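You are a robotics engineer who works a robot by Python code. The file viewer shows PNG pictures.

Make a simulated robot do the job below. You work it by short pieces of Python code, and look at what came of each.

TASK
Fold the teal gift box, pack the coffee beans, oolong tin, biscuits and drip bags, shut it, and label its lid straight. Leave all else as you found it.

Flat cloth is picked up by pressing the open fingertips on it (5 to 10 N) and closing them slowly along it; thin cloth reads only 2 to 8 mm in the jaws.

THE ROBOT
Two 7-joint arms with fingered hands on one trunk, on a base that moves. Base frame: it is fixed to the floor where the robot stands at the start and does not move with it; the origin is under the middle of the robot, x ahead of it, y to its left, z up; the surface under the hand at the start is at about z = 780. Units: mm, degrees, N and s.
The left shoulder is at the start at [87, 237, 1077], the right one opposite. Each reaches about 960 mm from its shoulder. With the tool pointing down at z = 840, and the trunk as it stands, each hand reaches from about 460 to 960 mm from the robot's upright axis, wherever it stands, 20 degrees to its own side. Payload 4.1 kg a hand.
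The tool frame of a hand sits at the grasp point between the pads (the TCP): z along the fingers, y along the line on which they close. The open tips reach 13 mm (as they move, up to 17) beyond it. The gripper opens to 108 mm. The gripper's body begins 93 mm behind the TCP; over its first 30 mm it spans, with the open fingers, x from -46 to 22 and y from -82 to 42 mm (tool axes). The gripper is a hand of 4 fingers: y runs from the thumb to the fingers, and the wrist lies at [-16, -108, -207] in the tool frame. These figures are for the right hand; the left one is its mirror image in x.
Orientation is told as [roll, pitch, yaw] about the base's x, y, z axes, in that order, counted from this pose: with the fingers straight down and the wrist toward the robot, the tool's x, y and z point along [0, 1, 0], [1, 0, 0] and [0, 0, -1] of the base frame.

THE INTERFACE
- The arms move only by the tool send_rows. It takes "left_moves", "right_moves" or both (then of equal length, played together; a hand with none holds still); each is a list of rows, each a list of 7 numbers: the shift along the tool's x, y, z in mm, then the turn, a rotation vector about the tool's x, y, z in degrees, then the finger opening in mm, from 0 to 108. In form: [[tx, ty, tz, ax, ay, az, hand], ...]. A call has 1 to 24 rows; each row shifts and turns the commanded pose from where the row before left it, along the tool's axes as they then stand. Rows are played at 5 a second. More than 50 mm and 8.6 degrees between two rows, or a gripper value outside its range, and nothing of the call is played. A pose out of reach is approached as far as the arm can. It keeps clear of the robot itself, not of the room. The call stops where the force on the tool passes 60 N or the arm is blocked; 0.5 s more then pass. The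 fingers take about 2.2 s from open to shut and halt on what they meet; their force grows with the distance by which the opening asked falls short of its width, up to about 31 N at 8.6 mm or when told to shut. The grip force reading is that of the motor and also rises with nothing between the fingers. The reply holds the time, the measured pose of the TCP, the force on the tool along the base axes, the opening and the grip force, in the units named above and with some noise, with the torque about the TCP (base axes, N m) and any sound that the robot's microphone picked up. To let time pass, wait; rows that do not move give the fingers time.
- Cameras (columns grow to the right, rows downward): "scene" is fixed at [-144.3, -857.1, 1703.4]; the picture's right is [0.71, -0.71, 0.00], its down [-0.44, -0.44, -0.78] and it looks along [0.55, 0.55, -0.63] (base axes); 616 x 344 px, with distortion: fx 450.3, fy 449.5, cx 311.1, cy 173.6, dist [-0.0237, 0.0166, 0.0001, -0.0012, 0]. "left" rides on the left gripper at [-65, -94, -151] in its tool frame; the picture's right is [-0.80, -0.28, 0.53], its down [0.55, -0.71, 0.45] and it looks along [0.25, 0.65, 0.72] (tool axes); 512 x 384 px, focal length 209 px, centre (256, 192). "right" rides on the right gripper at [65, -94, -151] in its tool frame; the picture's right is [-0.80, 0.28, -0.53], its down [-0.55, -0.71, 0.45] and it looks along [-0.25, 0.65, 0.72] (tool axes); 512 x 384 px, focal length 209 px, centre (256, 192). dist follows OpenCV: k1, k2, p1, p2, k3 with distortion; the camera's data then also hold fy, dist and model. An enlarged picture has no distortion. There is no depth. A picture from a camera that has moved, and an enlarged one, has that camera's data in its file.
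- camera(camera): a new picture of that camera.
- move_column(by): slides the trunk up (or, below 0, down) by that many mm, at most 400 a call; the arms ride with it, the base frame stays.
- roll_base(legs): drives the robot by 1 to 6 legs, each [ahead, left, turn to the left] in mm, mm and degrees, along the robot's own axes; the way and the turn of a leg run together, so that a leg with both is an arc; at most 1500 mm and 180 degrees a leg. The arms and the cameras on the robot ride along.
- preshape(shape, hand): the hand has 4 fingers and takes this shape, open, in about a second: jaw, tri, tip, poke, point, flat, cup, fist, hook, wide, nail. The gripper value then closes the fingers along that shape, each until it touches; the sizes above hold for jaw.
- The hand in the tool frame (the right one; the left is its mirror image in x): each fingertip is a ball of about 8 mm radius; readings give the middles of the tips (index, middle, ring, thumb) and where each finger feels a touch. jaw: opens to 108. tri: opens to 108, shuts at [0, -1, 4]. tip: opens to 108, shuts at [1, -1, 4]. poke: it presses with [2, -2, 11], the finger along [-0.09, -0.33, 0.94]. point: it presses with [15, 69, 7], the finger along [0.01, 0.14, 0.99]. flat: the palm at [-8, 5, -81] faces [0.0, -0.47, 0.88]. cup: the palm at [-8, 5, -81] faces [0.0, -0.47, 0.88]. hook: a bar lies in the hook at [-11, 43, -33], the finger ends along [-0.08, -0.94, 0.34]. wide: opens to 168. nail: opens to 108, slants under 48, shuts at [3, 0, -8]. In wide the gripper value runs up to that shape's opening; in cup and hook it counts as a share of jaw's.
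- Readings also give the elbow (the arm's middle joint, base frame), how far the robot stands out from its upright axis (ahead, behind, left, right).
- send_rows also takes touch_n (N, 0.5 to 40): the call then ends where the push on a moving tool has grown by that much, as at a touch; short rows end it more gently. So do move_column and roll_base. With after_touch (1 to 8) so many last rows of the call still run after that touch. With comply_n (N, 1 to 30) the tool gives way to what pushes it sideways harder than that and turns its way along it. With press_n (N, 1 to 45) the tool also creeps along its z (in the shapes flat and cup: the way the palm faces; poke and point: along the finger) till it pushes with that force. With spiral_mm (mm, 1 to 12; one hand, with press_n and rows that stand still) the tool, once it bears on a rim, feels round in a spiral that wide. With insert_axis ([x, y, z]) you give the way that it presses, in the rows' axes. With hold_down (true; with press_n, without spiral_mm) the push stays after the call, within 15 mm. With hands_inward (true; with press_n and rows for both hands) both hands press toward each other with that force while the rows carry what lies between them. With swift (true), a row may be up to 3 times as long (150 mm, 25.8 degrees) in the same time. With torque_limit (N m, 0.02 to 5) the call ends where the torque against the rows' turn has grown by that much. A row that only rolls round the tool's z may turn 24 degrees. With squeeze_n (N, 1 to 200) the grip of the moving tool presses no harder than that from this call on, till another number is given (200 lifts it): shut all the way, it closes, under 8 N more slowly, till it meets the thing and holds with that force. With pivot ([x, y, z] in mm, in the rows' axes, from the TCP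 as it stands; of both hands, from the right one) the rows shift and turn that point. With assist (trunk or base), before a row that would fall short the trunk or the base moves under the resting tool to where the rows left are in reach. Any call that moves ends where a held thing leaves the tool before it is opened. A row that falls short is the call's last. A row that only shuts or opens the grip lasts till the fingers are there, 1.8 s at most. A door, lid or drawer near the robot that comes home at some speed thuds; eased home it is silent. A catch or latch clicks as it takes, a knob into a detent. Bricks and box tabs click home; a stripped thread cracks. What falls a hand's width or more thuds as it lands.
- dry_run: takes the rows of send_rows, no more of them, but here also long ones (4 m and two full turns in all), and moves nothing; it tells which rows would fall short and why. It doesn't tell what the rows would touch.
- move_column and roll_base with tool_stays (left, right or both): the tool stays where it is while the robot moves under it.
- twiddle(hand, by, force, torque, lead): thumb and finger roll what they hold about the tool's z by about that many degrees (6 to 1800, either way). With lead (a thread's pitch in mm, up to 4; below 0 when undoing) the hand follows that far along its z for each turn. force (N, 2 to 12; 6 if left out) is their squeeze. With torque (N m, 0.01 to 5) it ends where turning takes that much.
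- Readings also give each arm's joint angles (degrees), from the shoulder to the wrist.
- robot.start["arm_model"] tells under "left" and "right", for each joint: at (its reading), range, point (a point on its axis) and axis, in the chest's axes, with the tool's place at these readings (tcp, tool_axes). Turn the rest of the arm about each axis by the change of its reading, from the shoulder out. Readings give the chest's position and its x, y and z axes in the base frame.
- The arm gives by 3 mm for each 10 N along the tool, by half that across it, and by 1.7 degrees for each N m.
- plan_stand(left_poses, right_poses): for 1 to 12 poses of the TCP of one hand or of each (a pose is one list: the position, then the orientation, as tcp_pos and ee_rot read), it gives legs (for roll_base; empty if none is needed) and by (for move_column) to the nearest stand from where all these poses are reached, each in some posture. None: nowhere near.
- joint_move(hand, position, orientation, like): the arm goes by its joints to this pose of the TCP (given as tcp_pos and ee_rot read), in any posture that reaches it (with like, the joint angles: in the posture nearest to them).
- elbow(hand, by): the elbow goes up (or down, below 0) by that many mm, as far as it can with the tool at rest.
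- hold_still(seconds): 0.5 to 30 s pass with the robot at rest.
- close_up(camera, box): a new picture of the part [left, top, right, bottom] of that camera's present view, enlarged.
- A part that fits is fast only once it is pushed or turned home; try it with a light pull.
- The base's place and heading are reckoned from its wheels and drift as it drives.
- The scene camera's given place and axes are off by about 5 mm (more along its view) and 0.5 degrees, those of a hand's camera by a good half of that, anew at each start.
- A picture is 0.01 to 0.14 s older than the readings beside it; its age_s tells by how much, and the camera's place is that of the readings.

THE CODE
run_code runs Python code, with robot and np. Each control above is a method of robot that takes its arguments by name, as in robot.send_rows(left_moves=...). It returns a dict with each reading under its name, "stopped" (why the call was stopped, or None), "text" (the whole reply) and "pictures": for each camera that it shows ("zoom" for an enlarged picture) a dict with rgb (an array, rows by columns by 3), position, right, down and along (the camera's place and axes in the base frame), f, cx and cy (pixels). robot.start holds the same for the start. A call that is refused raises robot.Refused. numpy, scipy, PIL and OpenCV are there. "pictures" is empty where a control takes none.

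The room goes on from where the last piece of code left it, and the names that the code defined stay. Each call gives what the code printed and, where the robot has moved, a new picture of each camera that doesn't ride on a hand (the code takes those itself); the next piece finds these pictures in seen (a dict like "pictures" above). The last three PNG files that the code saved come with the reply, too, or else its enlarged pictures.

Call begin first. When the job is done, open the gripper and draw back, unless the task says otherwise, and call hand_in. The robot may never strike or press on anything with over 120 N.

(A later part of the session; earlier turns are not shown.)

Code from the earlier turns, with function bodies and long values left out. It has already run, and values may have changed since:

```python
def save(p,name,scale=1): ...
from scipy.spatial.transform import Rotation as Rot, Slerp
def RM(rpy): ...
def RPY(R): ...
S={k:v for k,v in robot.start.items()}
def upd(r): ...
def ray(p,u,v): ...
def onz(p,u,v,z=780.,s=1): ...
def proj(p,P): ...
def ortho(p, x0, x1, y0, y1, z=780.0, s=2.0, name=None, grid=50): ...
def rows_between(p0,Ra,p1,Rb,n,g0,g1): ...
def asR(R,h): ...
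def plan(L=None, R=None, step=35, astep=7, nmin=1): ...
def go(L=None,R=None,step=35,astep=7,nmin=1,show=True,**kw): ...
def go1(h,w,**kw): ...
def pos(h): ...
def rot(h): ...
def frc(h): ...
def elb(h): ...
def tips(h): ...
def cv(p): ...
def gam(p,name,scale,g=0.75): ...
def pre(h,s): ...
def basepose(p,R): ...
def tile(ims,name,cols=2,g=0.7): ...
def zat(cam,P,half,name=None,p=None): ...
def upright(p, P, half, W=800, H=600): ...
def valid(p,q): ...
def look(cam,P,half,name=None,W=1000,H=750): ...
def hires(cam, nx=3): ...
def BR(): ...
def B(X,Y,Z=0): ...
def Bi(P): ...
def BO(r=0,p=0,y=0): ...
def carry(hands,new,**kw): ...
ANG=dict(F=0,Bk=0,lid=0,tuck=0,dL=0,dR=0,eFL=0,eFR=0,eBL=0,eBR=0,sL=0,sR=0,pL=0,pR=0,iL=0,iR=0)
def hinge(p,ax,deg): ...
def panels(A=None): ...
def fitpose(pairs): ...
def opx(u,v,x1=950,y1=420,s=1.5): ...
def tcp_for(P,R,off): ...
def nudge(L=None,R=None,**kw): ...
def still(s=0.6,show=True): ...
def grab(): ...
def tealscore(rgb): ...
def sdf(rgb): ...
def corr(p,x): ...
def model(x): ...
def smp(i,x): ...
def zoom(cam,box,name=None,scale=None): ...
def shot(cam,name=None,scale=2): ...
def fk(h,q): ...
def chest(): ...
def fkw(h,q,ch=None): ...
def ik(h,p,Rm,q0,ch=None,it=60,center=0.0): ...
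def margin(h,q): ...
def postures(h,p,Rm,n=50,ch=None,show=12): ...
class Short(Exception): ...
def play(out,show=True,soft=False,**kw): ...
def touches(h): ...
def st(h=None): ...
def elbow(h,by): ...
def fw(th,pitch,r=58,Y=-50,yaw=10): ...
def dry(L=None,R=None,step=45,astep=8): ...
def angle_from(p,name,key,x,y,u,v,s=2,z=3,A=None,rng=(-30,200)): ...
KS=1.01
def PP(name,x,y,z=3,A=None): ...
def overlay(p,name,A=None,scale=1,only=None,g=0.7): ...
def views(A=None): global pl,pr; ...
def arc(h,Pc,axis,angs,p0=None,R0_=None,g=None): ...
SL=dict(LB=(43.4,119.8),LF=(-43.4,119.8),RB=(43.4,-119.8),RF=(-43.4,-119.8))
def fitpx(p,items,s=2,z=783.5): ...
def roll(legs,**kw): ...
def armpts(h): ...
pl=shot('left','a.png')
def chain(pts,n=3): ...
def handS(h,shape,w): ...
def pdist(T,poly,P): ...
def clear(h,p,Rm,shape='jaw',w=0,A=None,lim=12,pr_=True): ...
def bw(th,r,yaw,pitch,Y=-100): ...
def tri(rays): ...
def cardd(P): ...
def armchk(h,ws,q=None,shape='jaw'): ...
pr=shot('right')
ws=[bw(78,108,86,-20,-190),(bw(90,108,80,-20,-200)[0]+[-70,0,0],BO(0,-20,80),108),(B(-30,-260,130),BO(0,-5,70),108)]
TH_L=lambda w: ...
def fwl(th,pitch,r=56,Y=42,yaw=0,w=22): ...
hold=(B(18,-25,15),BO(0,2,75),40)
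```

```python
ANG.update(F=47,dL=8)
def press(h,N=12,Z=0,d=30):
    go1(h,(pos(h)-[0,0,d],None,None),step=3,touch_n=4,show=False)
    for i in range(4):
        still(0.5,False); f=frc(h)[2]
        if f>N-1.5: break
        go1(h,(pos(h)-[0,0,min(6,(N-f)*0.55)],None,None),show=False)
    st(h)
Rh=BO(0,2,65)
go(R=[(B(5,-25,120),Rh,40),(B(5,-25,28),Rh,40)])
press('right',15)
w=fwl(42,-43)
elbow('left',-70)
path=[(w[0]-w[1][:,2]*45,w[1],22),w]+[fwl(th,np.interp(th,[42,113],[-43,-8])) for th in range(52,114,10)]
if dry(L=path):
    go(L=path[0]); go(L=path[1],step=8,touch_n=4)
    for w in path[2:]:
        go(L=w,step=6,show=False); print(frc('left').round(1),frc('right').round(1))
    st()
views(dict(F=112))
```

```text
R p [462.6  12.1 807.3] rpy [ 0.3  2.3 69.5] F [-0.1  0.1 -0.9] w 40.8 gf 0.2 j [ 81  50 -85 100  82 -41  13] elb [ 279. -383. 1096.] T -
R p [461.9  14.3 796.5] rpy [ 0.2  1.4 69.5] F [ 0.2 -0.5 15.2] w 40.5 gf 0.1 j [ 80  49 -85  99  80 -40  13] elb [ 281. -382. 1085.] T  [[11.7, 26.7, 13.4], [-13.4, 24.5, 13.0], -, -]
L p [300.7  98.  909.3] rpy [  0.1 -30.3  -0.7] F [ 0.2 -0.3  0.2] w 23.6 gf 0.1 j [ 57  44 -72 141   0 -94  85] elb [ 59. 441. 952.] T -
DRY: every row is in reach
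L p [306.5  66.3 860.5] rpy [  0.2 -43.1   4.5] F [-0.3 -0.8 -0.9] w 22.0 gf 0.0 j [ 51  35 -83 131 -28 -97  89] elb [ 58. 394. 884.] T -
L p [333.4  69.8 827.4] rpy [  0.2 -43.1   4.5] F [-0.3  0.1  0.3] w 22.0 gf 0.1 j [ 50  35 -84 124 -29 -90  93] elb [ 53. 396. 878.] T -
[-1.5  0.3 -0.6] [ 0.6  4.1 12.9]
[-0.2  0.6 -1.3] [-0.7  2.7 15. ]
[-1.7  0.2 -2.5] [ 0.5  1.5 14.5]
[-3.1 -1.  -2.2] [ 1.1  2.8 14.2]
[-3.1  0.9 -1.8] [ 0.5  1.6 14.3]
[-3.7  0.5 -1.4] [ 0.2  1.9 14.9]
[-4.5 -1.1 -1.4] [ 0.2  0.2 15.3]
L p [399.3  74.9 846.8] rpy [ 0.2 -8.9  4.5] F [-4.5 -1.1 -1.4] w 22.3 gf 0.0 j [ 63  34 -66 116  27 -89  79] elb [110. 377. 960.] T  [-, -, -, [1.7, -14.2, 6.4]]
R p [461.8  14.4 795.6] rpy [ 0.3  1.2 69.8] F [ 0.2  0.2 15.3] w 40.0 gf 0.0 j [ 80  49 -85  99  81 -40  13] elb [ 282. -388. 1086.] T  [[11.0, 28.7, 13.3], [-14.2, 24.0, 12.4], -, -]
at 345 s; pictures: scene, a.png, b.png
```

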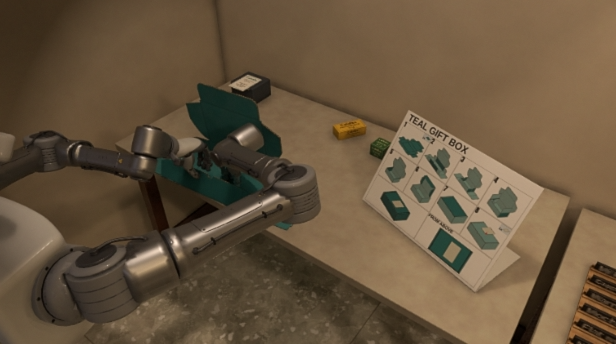

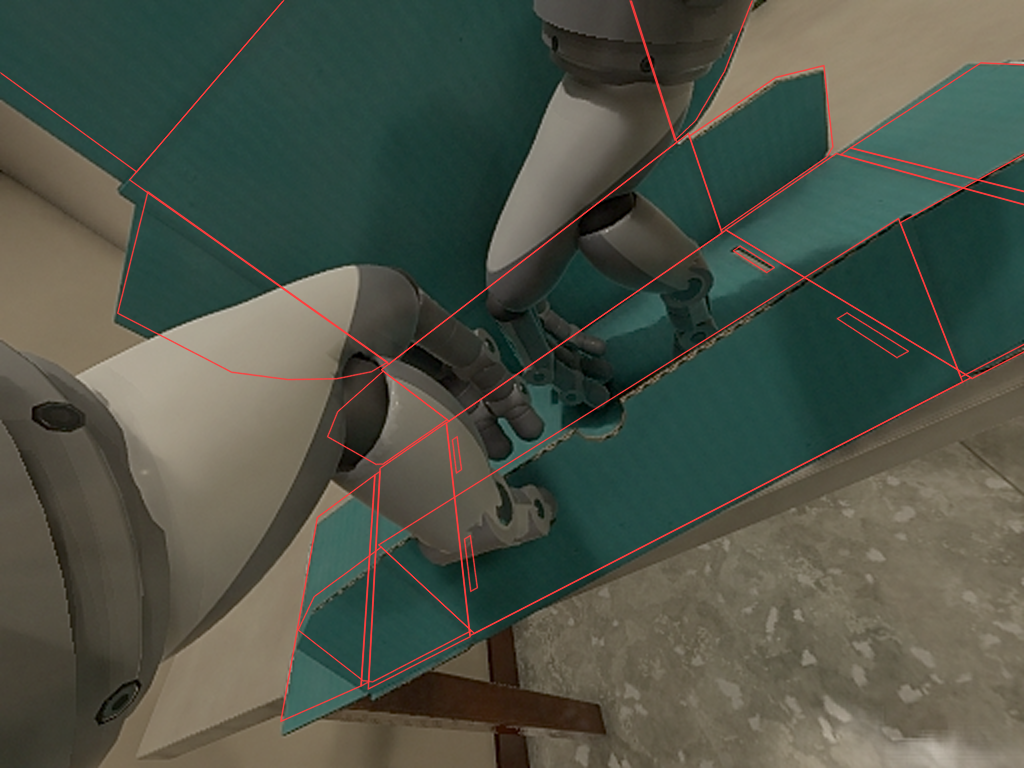

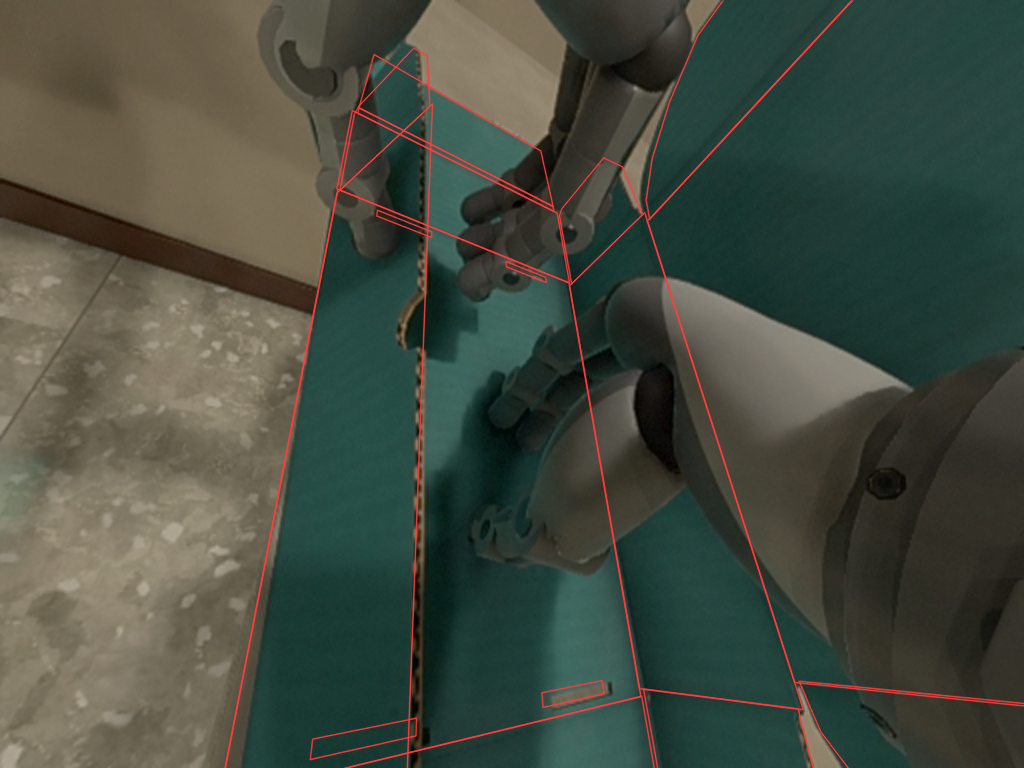

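```python
still(20,False); print(frc('left'))
go(L=[fwl(100,-8),fwl(88,-8),fwl(78,-8)],step=6); still(1,False)
ANG['F']=88
views()
```

```text
[-1.81  0.05  2.  ]
L p [370.9  73.1 839.5] rpy [ 0.1 -7.9  4.5] F [ 0.4 -0.2 -0.5] w 20.8 gf 0.0 j [ 62  35 -67 121  26 -92  82] elb [101. 383. 952.] T -
at 367 s; pictures: scene, a.png, b.png
```

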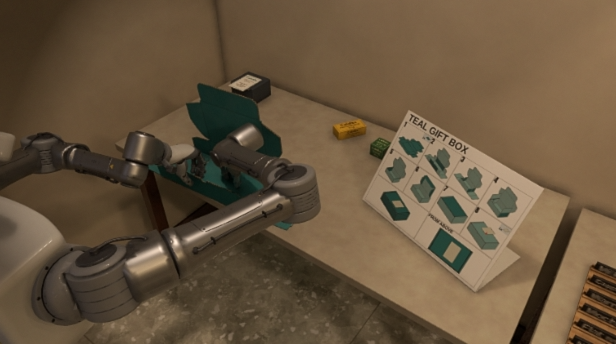

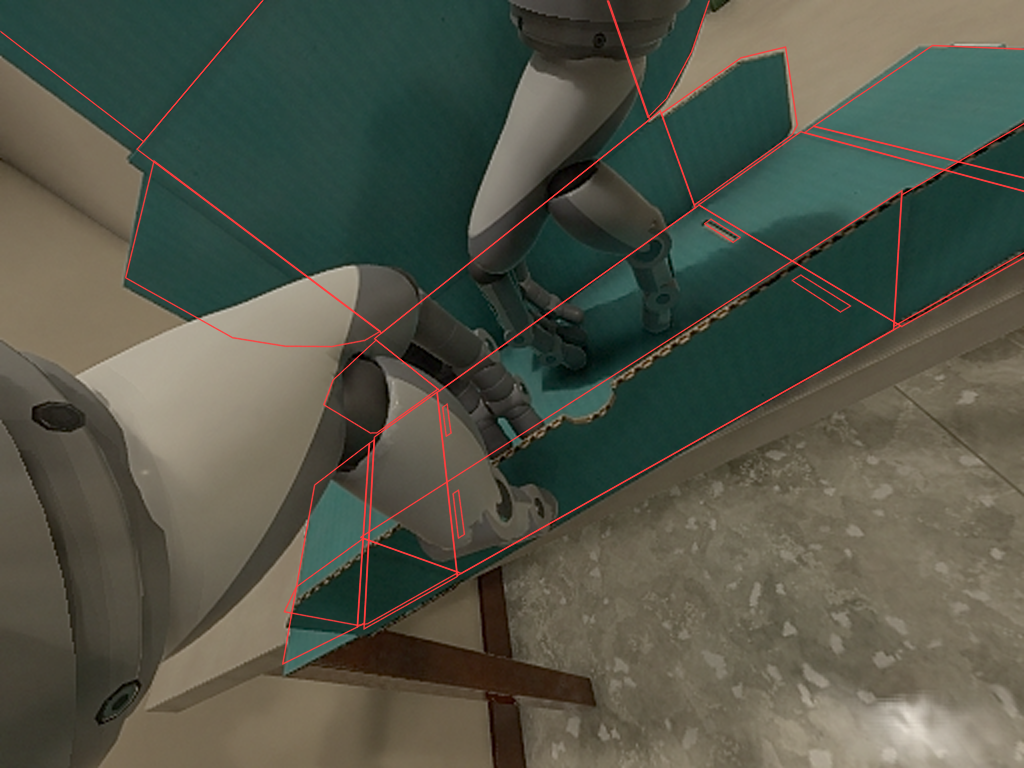

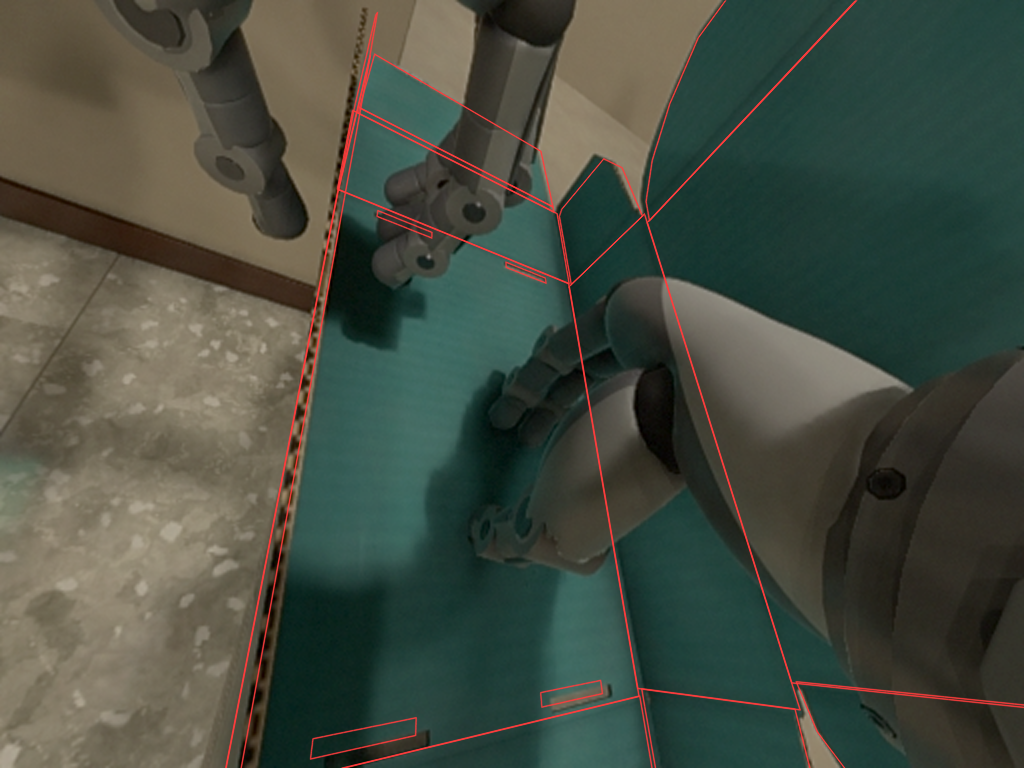

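```python
ANG['F']=87
nudge(L=[5,0,50],step=12); go(L=(B(-130,190,130),BO(0,-20,-35)))
pre('left','point'); still(1,False); print(S['left_fingertips'])
PT={'left':np.array([-15.,68,-0.6]),'right':np.array([15.,68,-0.6])}
def ear(h,fb,phi,r=58,Z=45,yaw=50,pitch=-20,off=11.5):
    s=1 if h=='left' else -1; f=1 if fb=='B' else -1; a=np.radians(phi)
    X=f*(82.3-r*np.sin(a)+off*np.cos(a)); Y=s*(123.2+r*np.cos(a)+off*np.sin(a)); R=BO(0,pitch,-s*yaw)
    return (tcp_for(B(X,Y,Z),R,PT[h]),R,None)
PF=[ear('left','F',p,yaw=45) for p in (-8,10,30,50,70,90,102,113)]
for p,w in zip((-8,10,30,50,70,90,102,113),PF): clear('left',w[0],w[1],'point',A=dict(eFL=max(p,0)),lim=8)
PBk=[ear('left','B',-3,r=100,yaw=60)]+[ear('left','B',p,r=r,yaw=60) for p,r in ((-4,66),(10,64),(30,62),(50,60),(70,58),(90,58),(102,58),(113,58))]
for p,w in zip((0,0,10,30,50,70,90,102,113),PBk): clear('left',w[0],w[1],'point',A=dict(eBL=p,eFL=90),lim=8)
armchk('left',PF[::3]+PBk[::3],shape='point')
```

```text
L p [375.2  72.7 891.1] rpy [ 0.1 -7.9  4.5] F [-0.3 -0.4  0.9] w 20.8 gf 0.0 j [ 66  35 -62 122  32 -96  80] elb [118. 381. 979.] T -
L p [311.8 220.  908.4] rpy [  0.1 -20.1 -30.5] F [-0.2 -0.4 -0.2] w 20.8 gf 0.0 j [ 48  73 -52 134  47 -42  42] elb [ -87.  549. 1033.] T -
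left point w 0.0 [[-14.6, 70.0, -0.3], [10.9, -8.4, -54.7], [27.9, -10.7, -65.2], [-11.1, 37.0, -30.0]]
[[-15.4, 66.8, 0.3], [10.5, -9.5, -59.7], [26.9, -9.9, -68.3], [-11.2, 34.0, -29.0]]
  clr l idx/eFL:6
  clr l idx/eFL:-2
  clr l idx/eFL:-2
  clr l idx/eFL:-1
  clr l idx/eFL:0
  clr l idx/eFL:0
  clr l idx/eFL:1
  clr l idx/eFL:1
  clr l 
  clr l idx/eBL:2
  clr l idx/eBL:-1
  clr l idx/eBL:0
  clr l idx/eBL:0
  clr l idx/eBL:0
  clr l idx/eBL:0
  clr l idx/eBL:0
  clr l idx/eBL:0
   q [ 45  76 -63 124  61 -21  15] e0.000 mg 20 card 639 tbl - elb [-110.  553. 1027.]
   q [ 53  70 -66 115  69 -22  10] e0.000 mg 29 card 609 tbl - elb [ -60.  537. 1024.]
   q [ 53  62 -65 113  60 -26  17] e0.000 mg 31 card 557 tbl - elb [-25. 516. 995.]
   q [ 67  43 -52  49 124 -60 -67] e0.000 mg 40 card 628 tbl 104 elb [  96.  424. 1012.]
   q [ 64  51 -58  71 122 -48 -55] e0.000 mg 42 card 594 tbl 104 elb [  57.  463. 1011.]
   q [ 64  55 -64  87 117 -37 -44] e0.000 mg 47 card 555 tbl 104 elb [  38.  481. 1023.]
at 373 s; pictures: scene
```

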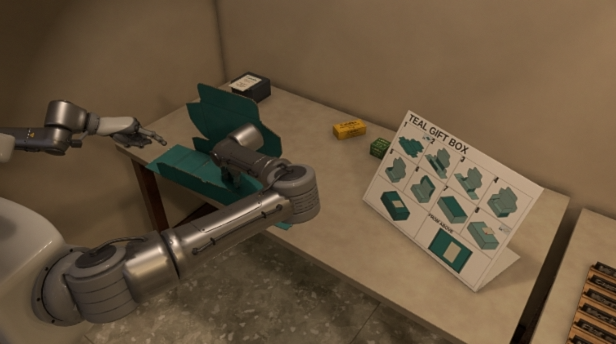

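```python
print(onz(pr,0,213,0,2),onz(pr,300,311,0,2))
print(S['stands out'],elb('left'))
```

```text
[-182.84  632.75    0.  ] [347.09 629.29   0.  ]
[760.0, 289.0, 637.0, 495.0] [ -86.8   548.92 1033.4 ]
at 373 s; pictures: none, as the robot has not moved
```

```python
nudge(R=[0,0,20])
roll([[0,-90,0]],tool_stays='both'); st()
def armchk(h,ws,q=None,shape='jaw'):
    q=np.array(S[h+'_joint angles']) if q is None else q; p0,R0_=pos(h),rot(h)
    for w in ws:
        p1=np.array(w[0],float); R1=asR(w[1],h); sl=Slerp([0,1],Rot.from_matrix([R0_,R1]))
        for k in (0.25,0.5,0.75,1): q,e,pts=ik(h,p0+(p1-p0)*k,sl(k).as_matrix(),q,it=25)
        p0,R0_=p1,R1
        arm=np.array(chain([np.r_[pts[i],r] for i,r in ((3,72),(4,52),(5,50),(6,45))],5))
        sp=np.vstack(list(handS(h,shape,40).values())); sp=np.c_[p1+sp[:,:3]@R1.T,sp[:,3]]; al=np.vstack([arm,sp])
        m=arm[:,0]+arm[:,3]>376
        print('   q',q.round().astype(int),'e%.3f'%e,'mg',round(margin(h,q)),'card',round((cardd(al[:,:3])-al[:,3]).min()),'tbl',round((arm[m,2]-arm[m,3]).min()-780) if m.any() else '-','lwall',round(640-(al[:,1]+al[:,3]).max()),'bwall',round(1040-(al[:,0]+al[:,3]).max()),'elb',pts[3].round())
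    return q
armchk('left',PF[::3]+PBk[::3],shape='point')
views()
```

```text
R p [463.6  14.  808.7] rpy [ 0.3  2.3 69.6] F [0.6 1.  0.1] w 40.3 gf 0.0 j [ 81  50 -84 100  82 -42  13] elb [ 280. -384. 1090.] T -
robot [-210. -156.] 12.7 [759.0, 289.0, 675.0, 426.0] None
L p [312.3 220.4 908.1] rpy [ -0.  -20.  -30.2] F [-0.4  0.2 -0.4] w 103.6 gf 0.0 j [ 45  87 -52 131  62 -27  29] elb [-138.  480. 1091.] T -
R p [461.   14.9 807.8] rpy [ 0.3  2.4 69.7] F [-0.9  0.   0.7] w 40.8 gf 0.1 j [ 83  39 -85  95  77 -44  21] elb [ 314. -400. 1085.] T -
   q [ 47  85 -62 119 103 -18 -24] e0.000 mg 25 card 639 tbl - lwall 91 bwall 691 elb [-127.  477. 1081.]
   q [ 51  77 -62 110 103 -22 -24] e0.000 mg 34 card 609 tbl - lwall 101 bwall 634 elb [ -79.  467. 1057.]
   q [ 55  72 -68 111  87 -20  -7] e0.000 mg 33 card 557 tbl - lwall 113 bwall 608 elb [ -45.  455. 1048.]
   q [ 72  38 -43  20 120 -77 -83] e0.000 mg 18 card 628 tbl 104 lwall 110 bwall 481 elb [ 143.  308. 1034.]
   q [ 66  55 -63  60 137 -55 -70] e0.000 mg 27 card 594 tbl 104 lwall 153 bwall 516 elb [  65.  392. 1038.]
   q [ 66  61 -68  80 135 -43 -62] e0.000 mg 29 card 555 tbl 104 lwall 151 bwall 549 elb [  34.  417. 1052.]
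at 376 s; pictures: scene, a.png, b.png
```

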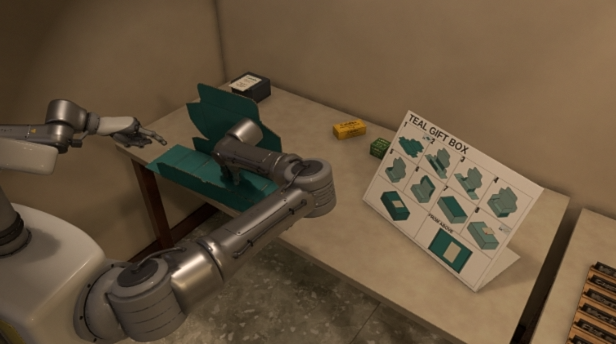

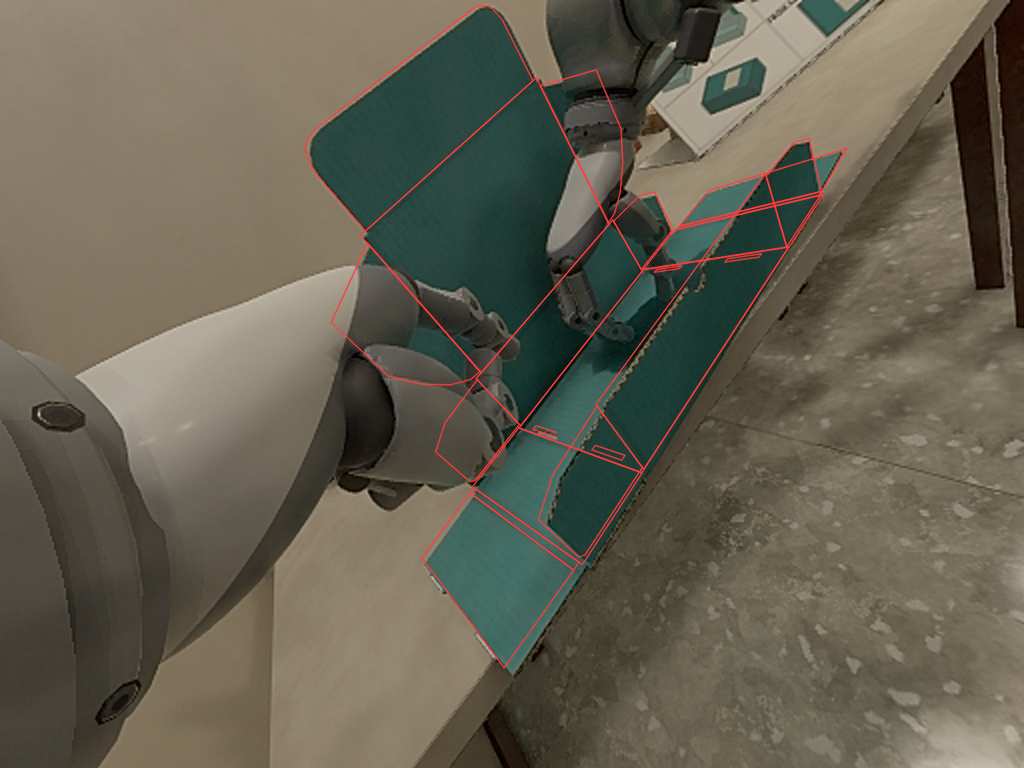

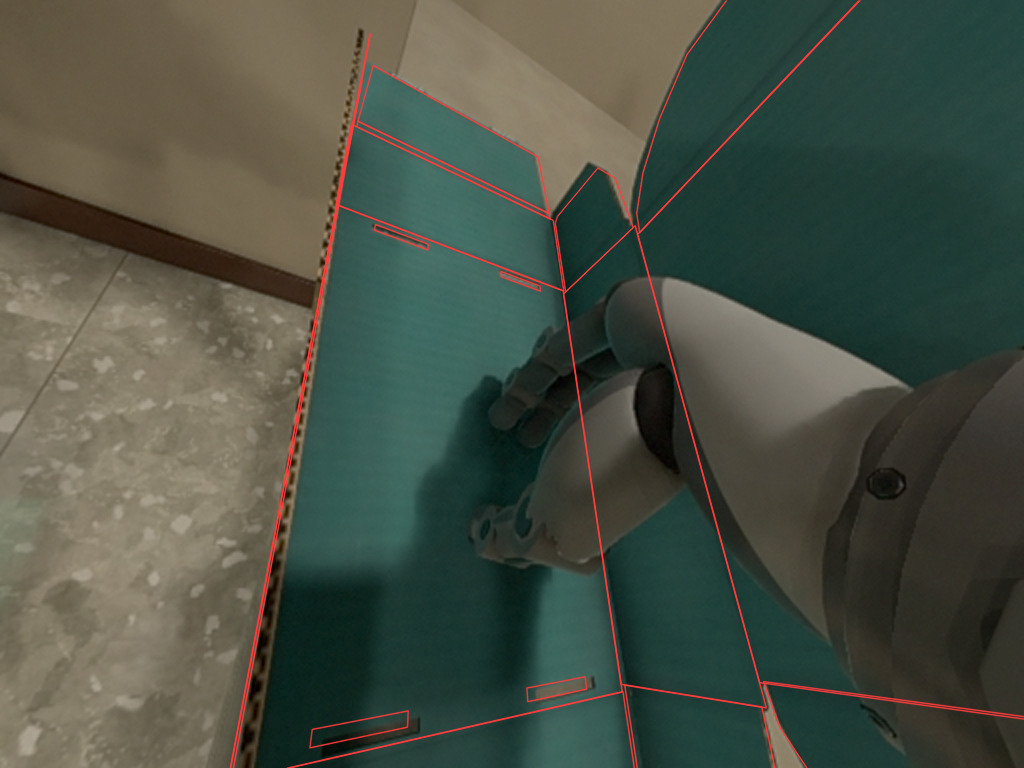

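```python
press('right',12)
w=PF[0]
go(L=[(w[0]+[-10,0,60],w[1],None),w],step=20)
go(L=PF[1:],step=7); still(20,False); print(frc('left'),touches('left'))
pr=shot('right'); overlay(pr,'c.png',A=dict(eFL=113),scale=2)
go(L=[ear('left','F',p,yaw=45) for p in (95,70)],step=7); still(1,False)
ANG['eFL']=90
views()
```

```text
R p [461.3  15.9 796.4] rpy [ 0.2  1.7 69.6] F [-0.7 -0.8 11.7] w 41.3 gf 0.0 j [ 82  39 -85  94  75 -42  21] elb [ 316. -401. 1077.] T  [[12.4, 28.2, 13.0], [-12.5, 25.8, 11.4], -, -]
L p [304.4 260.9 802.9] rpy [  0.1 -20.1 -40.5] F [-0.4 -0.5  0.1] w 103.6 gf 0.1 j [ 44  85 -58 120 100 -19 -21] elb [-130.  478. 1075.] T -
L p [383.6 198.7 802. ] rpy [ -0.  -20.2 -40.8] F [ 0.5  0.3 -0.5] w 103.6 gf 0.0 j [ 52  71 -64 113  80 -21  -2] elb [ -48.  456. 1033.] T  [[-18.9, 73.0, 5.8], -, -, -]
[ 0.55  0.33 -0.8 ]  [[-20.0, 73.9, 6.2], -, -, -]
L p [372.6 241.2 800.4] rpy [ -0.  -19.7 -40.2] F [-0.8 -0.5 -0.5] w 0.1 gf 0.1 j [ 51  75 -62 111  95 -22 -16] elb [ -67.  463. 1046.] T -
at 410 s; pictures: scene, c.png, a.png, b.png
```

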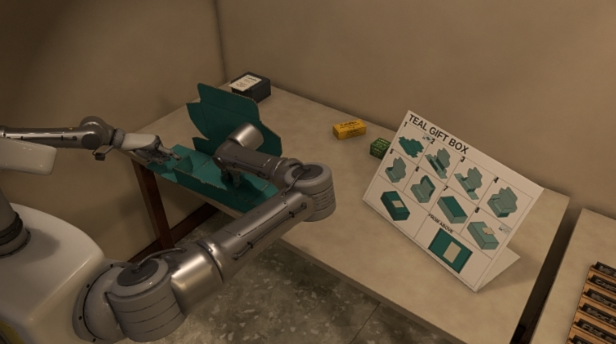

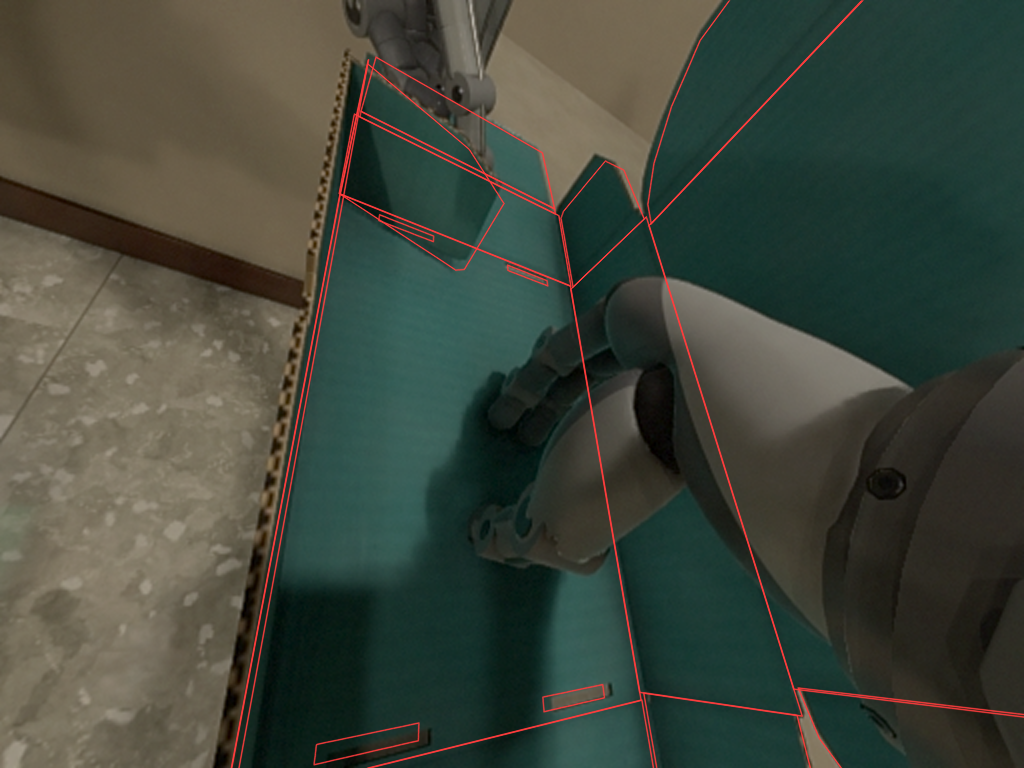

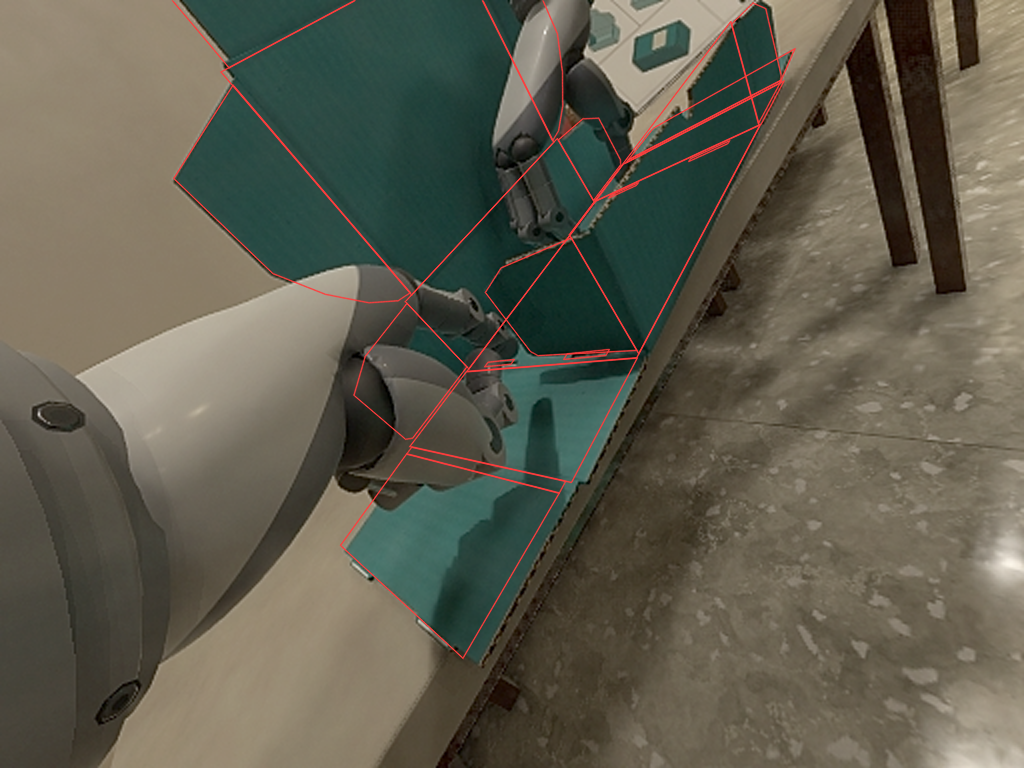

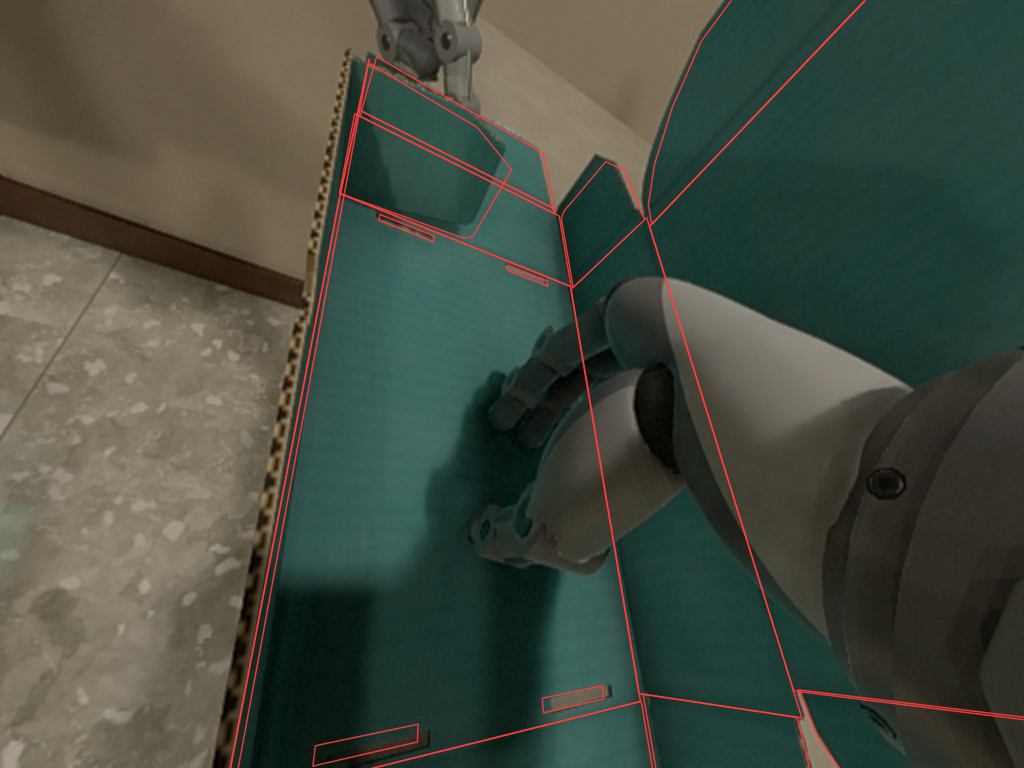

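```python
go(L=[ear('left','F',p,yaw=45) for p in (95,108,119)],step=7,show=False); still(15,False)
go(L=[ear('left','F',p,yaw=45) for p in (95,70)],step=7,show=False)
PBk=[ear('left','B',-3,r=100,yaw=52)]+[ear('left','B',p,r=r,yaw=52) for p,r in ((-4,66),(10,64),(30,62),(50,60),(70,58),(90,58),(105,58),(118,58))]
pre_=[ear('left','B',45,r=125,yaw=52,Z=55),ear('left','B',15,r=110,yaw=52)]
for w in pre_+PBk[:2]: clear('left',w[0],w[1],'point',lim=8)
if dry(L=pre_+PBk):
    go(L=pre_+PBk[:1],step=20); go(L=PBk[1],step=7,touch_n=3)
    go(L=PBk[2:],step=7); still(20,False)
    pr=shot('right'); overlay(pr,'c.png',A=dict(eBL=118),scale=2)
    go(L=[ear('left','B',p,yaw=52) for p in (95,70)],step=7); still(1,False)
ANG['eBL']=90
views()
```

```text
clr l 
  clr l 
  clr l 
  clr l idx/eBL:0
DRY: every row is in reach
L p [504.3 324.  802.4] rpy [ -0.3 -20.2 -47.6] F [ 0.2 -0.4 -1.1] w 103.7 gf 0.1 j [ 61  52 -47  57 121 -57 -61] elb [  65.  385. 1003.] T -
L p [509.3 291.2 800.7] rpy [  0.3 -20.3 -47.6] F [-0.1 -0.5  0.5] w 103.7 gf 0.0 j [ 60  52 -49  64 118 -52 -56] elb [  64.  389. 1003.] T -
L p [442.4 201.7 801.6] rpy [  0.1 -19.8 -47.5] F [-0.2  1.3  1. ] w 103.7 gf 0.0 j [ 58  63 -60  96 107 -32 -32] elb [   7.  427. 1023.] T  [[-11.2, 74.2, 6.2], -, -, -]
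L p [443.6 251.1 802.9] rpy [  0.1 -19.7 -47.4] F [-0.6 -0.3  0.2] w 0.1 gf 0.0 j [ 55  63 -55  89 115 -39 -42] elb [  -1.  431. 1016.] T -
at 462 s; pictures: scene, c.png, a.png, b.png
```

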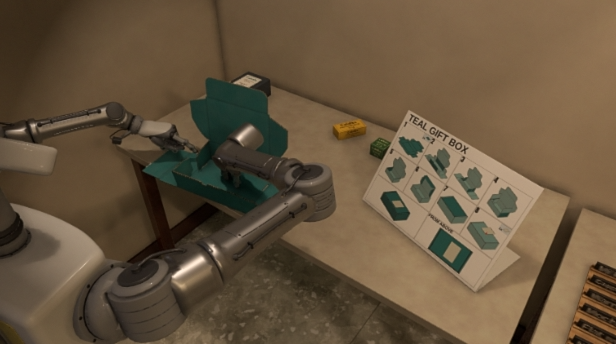

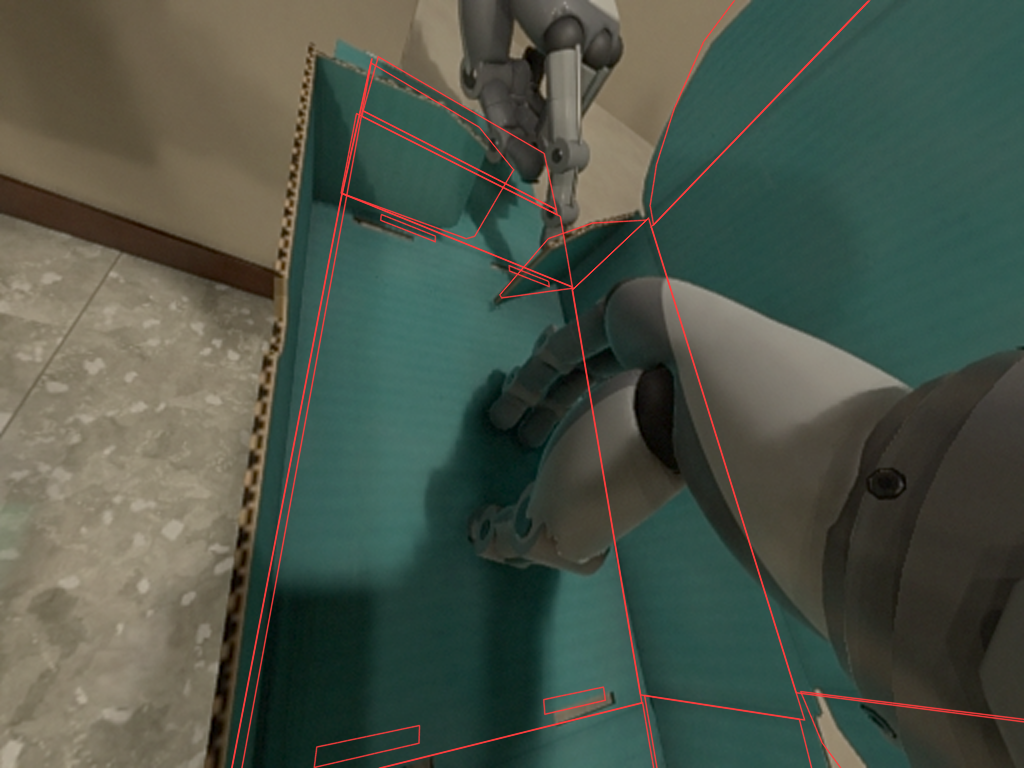

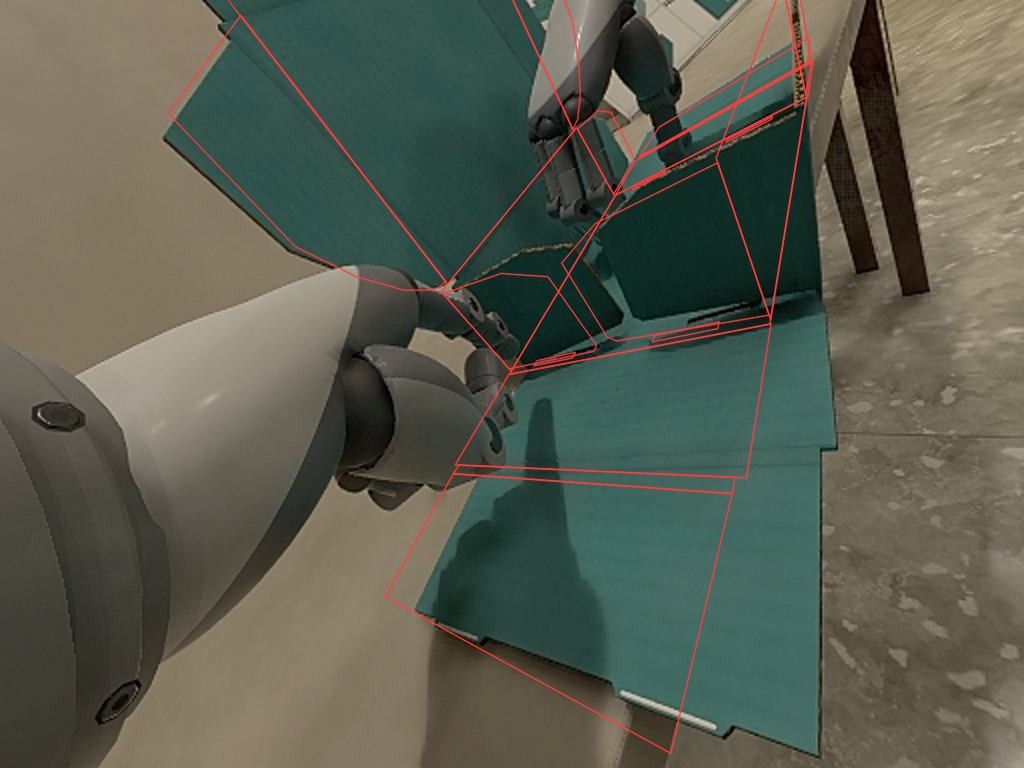

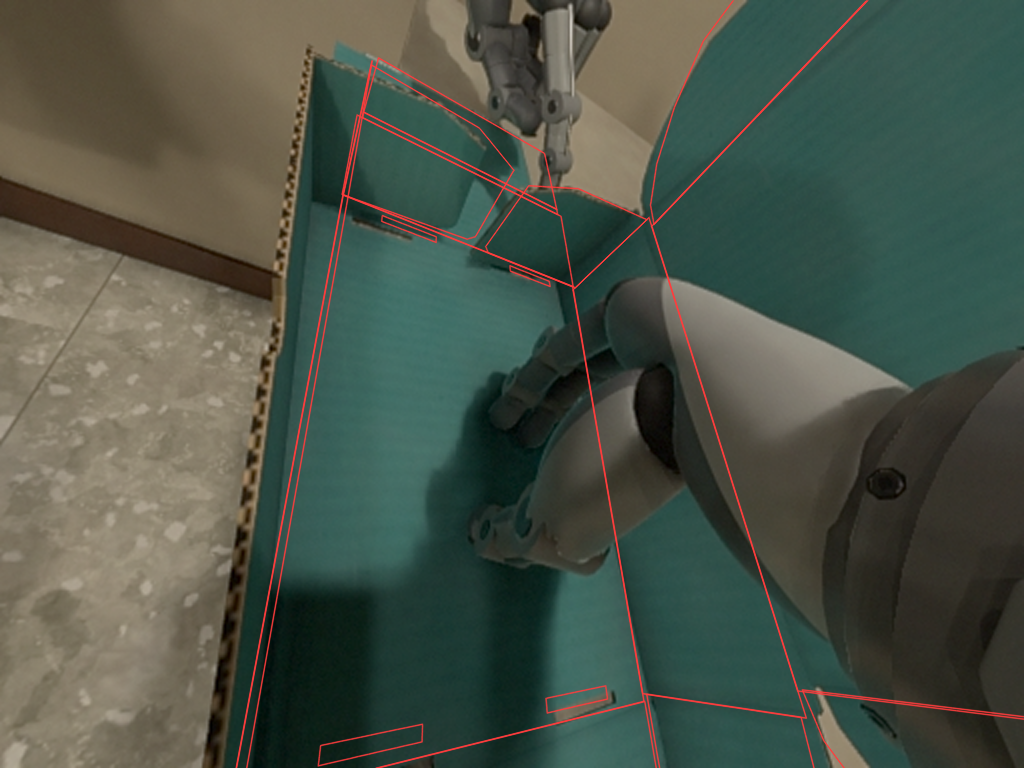

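```python
def fitm(items,s=2):
    fitpose([(SL[k] if isinstance(k,str) else np.array(k)*KS,onz(p,u,v,783.5,s)) for p,k,u,v in items])
fitm([(pl,(-75,279.6),818,755),(pl,(75,279.6),416,612),(pl,(-82,201),836,448),(pr,'RB',584,707),(pr,'LF',383,230)])
go(L=(B(-40,230,130),BO(0,-15,-50)),step=20)
nudge(R=[0,0,110],step=20); go(R=(B(-70,-230,135),BO(0,-15,45)))
pre('left','jaw'); pre('right','point')
go(L=(B(-10,120,130),BO(0,1,-60),70))
views()
```

```text
{'x': np.float64(449.97561777906617), 'y': np.float64(32.04288195877447), 'a': np.float64(9.116802103252693)} res [[0.1, -0.2], [0.7, 0.1], [0.9, -1.4], [-0.3, 1.6], [-1.4, -0.1]]
L p [374.5 253.3 908.5] rpy [ -0.2 -15.2 -40.9] F [ 0.7  0.8 -0.7] w 0.1 gf 0.1 j [ 63  80 -60 111 104 -36 -14] elb [ -67.  464. 1110.] T -
R p [461.6  16.6 899.4] rpy [ 0.4  2.4 69.7] F [-0.5  0.5 -0.5] w 40.9 gf 0.2 j [ 89  42 -80  96  85 -50  19] elb [ 311. -404. 1136.] T -
R p [ 416.8 -207.7  914.8] rpy [ -0.1 -14.9  54.1] F [-0.5 -0.4  0.6] w 41.0 gf 0.1 j [ 66  81 -71 132  52 -34  45] elb [ 182. -652. 1117.] T -
left jaw w 101.7 [[-8.8, 60.3, 3.6], [10.1, 57.3, 4.2], [28.0, 48.8, 1.4], [6.4, -54.4, 4.3]]
right point w 103.9 [[15.4, 68.4, -0.8], [-11.2, -9.4, -55.0], [-27.0, -11.1, -61.8], [10.6, 35.7, -27.4]]
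L p [419.1 148.6 912.1] rpy [  0.1   1.5 -51. ] F [-0.7  0.4  0.2] w 69.3 gf 0.0 j [ 77  60 -65 102  97 -58  -8] elb [  60.  399. 1111.] T -
at 472 s; pictures: scene, a.png, b.png
```

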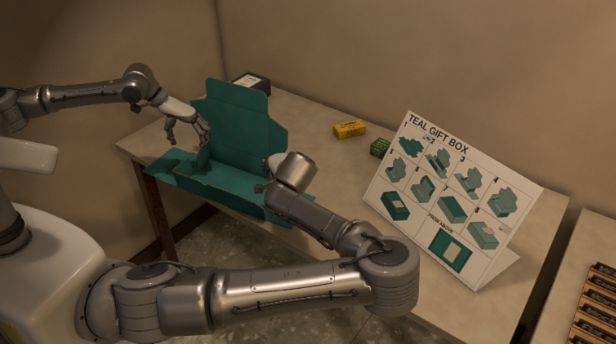

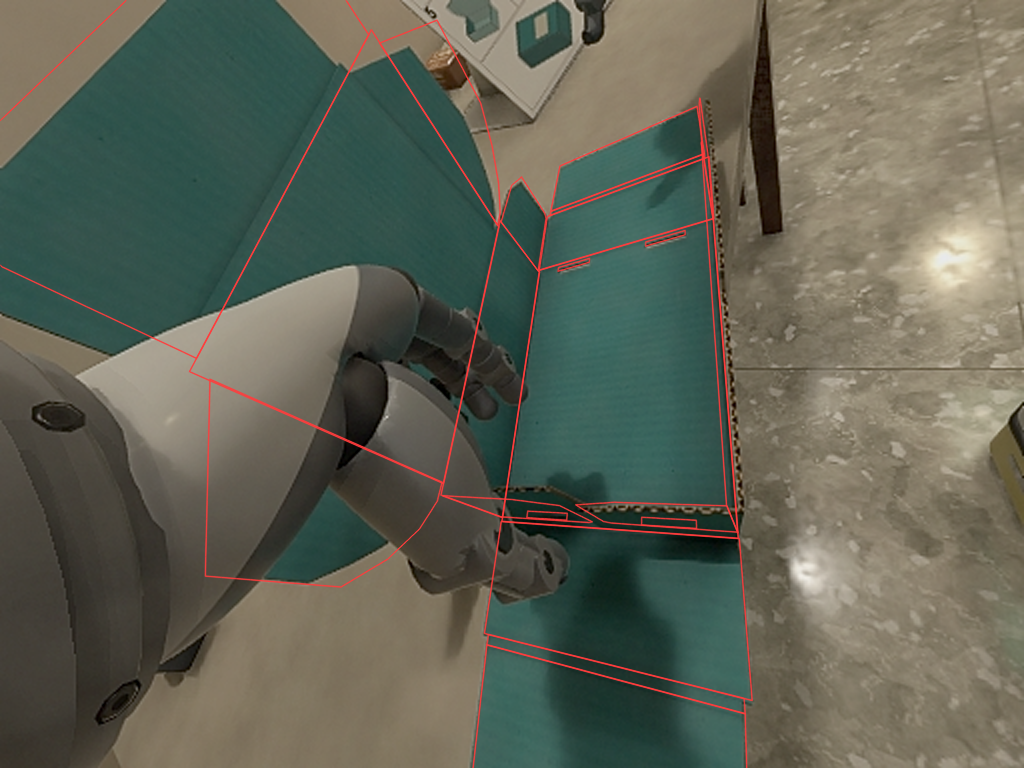

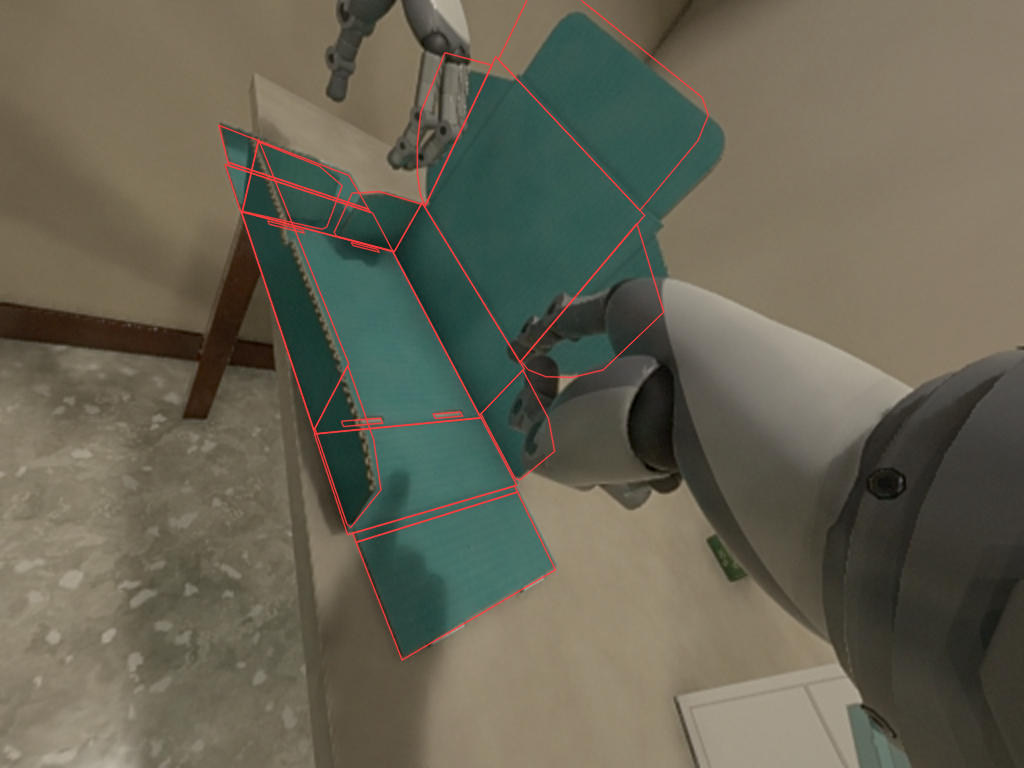

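```python
print(angle_from(pl,'lid','lid',314,-114.5,341,64,A=dict(Bk=89)))
ANG.update(Bk=89,lid=-4,F=86,eFL=92,eBL=93)
Rh=BO(0,0.8,-68)
hp=[(B(0,15,115),Rh,80),(B(0,15,28),Rh,80)]
for w in hp: clear('left',w[0],w[1],'jaw',80,lim=15)
PF=[ear('right','F',p,yaw=40) for p in (-8,10,30,50,70,90,105,117)]
PBk=[ear('right','B',-3,r=100,yaw=52)]+[ear('right','B',p,r=r,yaw=52) for p,r in ((-4,66),(10,64),(30,62),(50,60),(70,58),(90,58),(105,58),(115,58))]
pre_=[ear('right','B',45,r=125,yaw=52,Z=55),ear('right','B',15,r=110,yaw=52)]
armchk('right',PF[::3]+pre_+PBk[::4],shape='point')
if dry(L=hp):
    go(L=hp); press('left',16)
w=PF[0]
if dry(R=[(w[0]+[-10,0,60],w[1],None)]+PF):
    go(R=[(w[0]+[-10,0,60],w[1],None),w],step=20)
    go(R=PF[1:],step=7); still(22,False)
    go(R=[ear('right','F',p,yaw=40) for p in (95,70)],step=7); still(1,False)
    ANG['eFR']=90
views()
```

```text
(np.float64(-6.0), np.float64(3.0))
  clr l 
  clr l idx/base:12 mid/base:12 thb/base:15
   q [ 35  75 -64 136   9 -37  65] e0.000 mg 8 card 299 tbl - lwall 793 bwall 648 elb [ 139. -678. 1000.]
   q [ 42  71 -67 128  16 -34  62] e0.000 mg 16 card 263 tbl 104 lwall 774 bwall 594 elb [ 172. -653.  999.]
   q [ 47  63 -68 124  17 -40  62] e0.000 mg 20 card 284 tbl 104 lwall 721 bwall 580 elb [ 207. -610.  978.]
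   q [ 66  78 -91 114  45  -5  37] e0.000 mg 30 card 186 tbl 114 lwall 816 bwall 527 elb [ 193. -646. 1100.]
   q [  82   71 -111  101   53    8   37] e0.000 mg 36 card 132 tbl 104 lwall 819 bwall 463 elb [ 235. -596. 1133.]
   q [  86   65 -118   93   54   13   41] e0.000 mg 29 card 123 tbl 104 lwall 804 bwall 430 elb [ 258. -561. 1140.]
   q [ 67  69 -89 107  48  -9  36] e0.000 mg 37 card 192 tbl 104 lwall 761 bwall 493 elb [ 232. -603. 1074.]
   q [ 61  63 -79 111  39 -20  43] e0.000 mg 33 card 243 tbl 104 lwall 704 bwall 522 elb [ 241. -585. 1030.]
DRY: every row is in reach
L p [449.9  45.4 806.5] rpy [ -0.1   0.4 -59.1] F [-0.2  0.1  0.1] w 80.3 gf 0.1 j [ 72  45 -69  95  89 -52 -11] elb [ 120.  339. 1040.] T -
L p [450.9  44.5 795.7] rpy [  0.3  -0.5 -59. ] F [-0.4  0.2 16.8] w 80.4 gf 0.1 j [ 72  45 -70  94  89 -49 -11] elb [ 120.  338. 1035.] T  [[-13.2, 51.1, 12.8], [9.8, 47.3, 13.4], -, [1.6, -53.5, 12.0]]
DRY: every row is in reach
R p [ 348.9 -219.   800.5] rpy [  0.1 -19.8  49.1] F [0.2 0.1 0.2] w 103.9 gf 0.0 j [ 36  76 -64 136  10 -36  65] elb [ 137. -681.  998.] T -
R p [ 411.1 -135.2  801.7] rpy [  0.2 -19.9  49. ] F [ 0.1 -0.4 -0.5] w 0.1 gf 0.0 j [ 48  62 -68 126  18 -42  62] elb [ 210. -603.  974.] T  [[20.1, 74.7, 5.4], -, -, -]
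R p [ 412.8 -183.1  801.1] rpy [  0.  -20.5  49.1] F [0.1 0.3 0.6] w 103.7 gf 0.1 j [ 45  69 -68 126  17 -35  62] elb [ 182. -637.  993.] T -
at 510 s; pictures: scene, a.png, b.png
```

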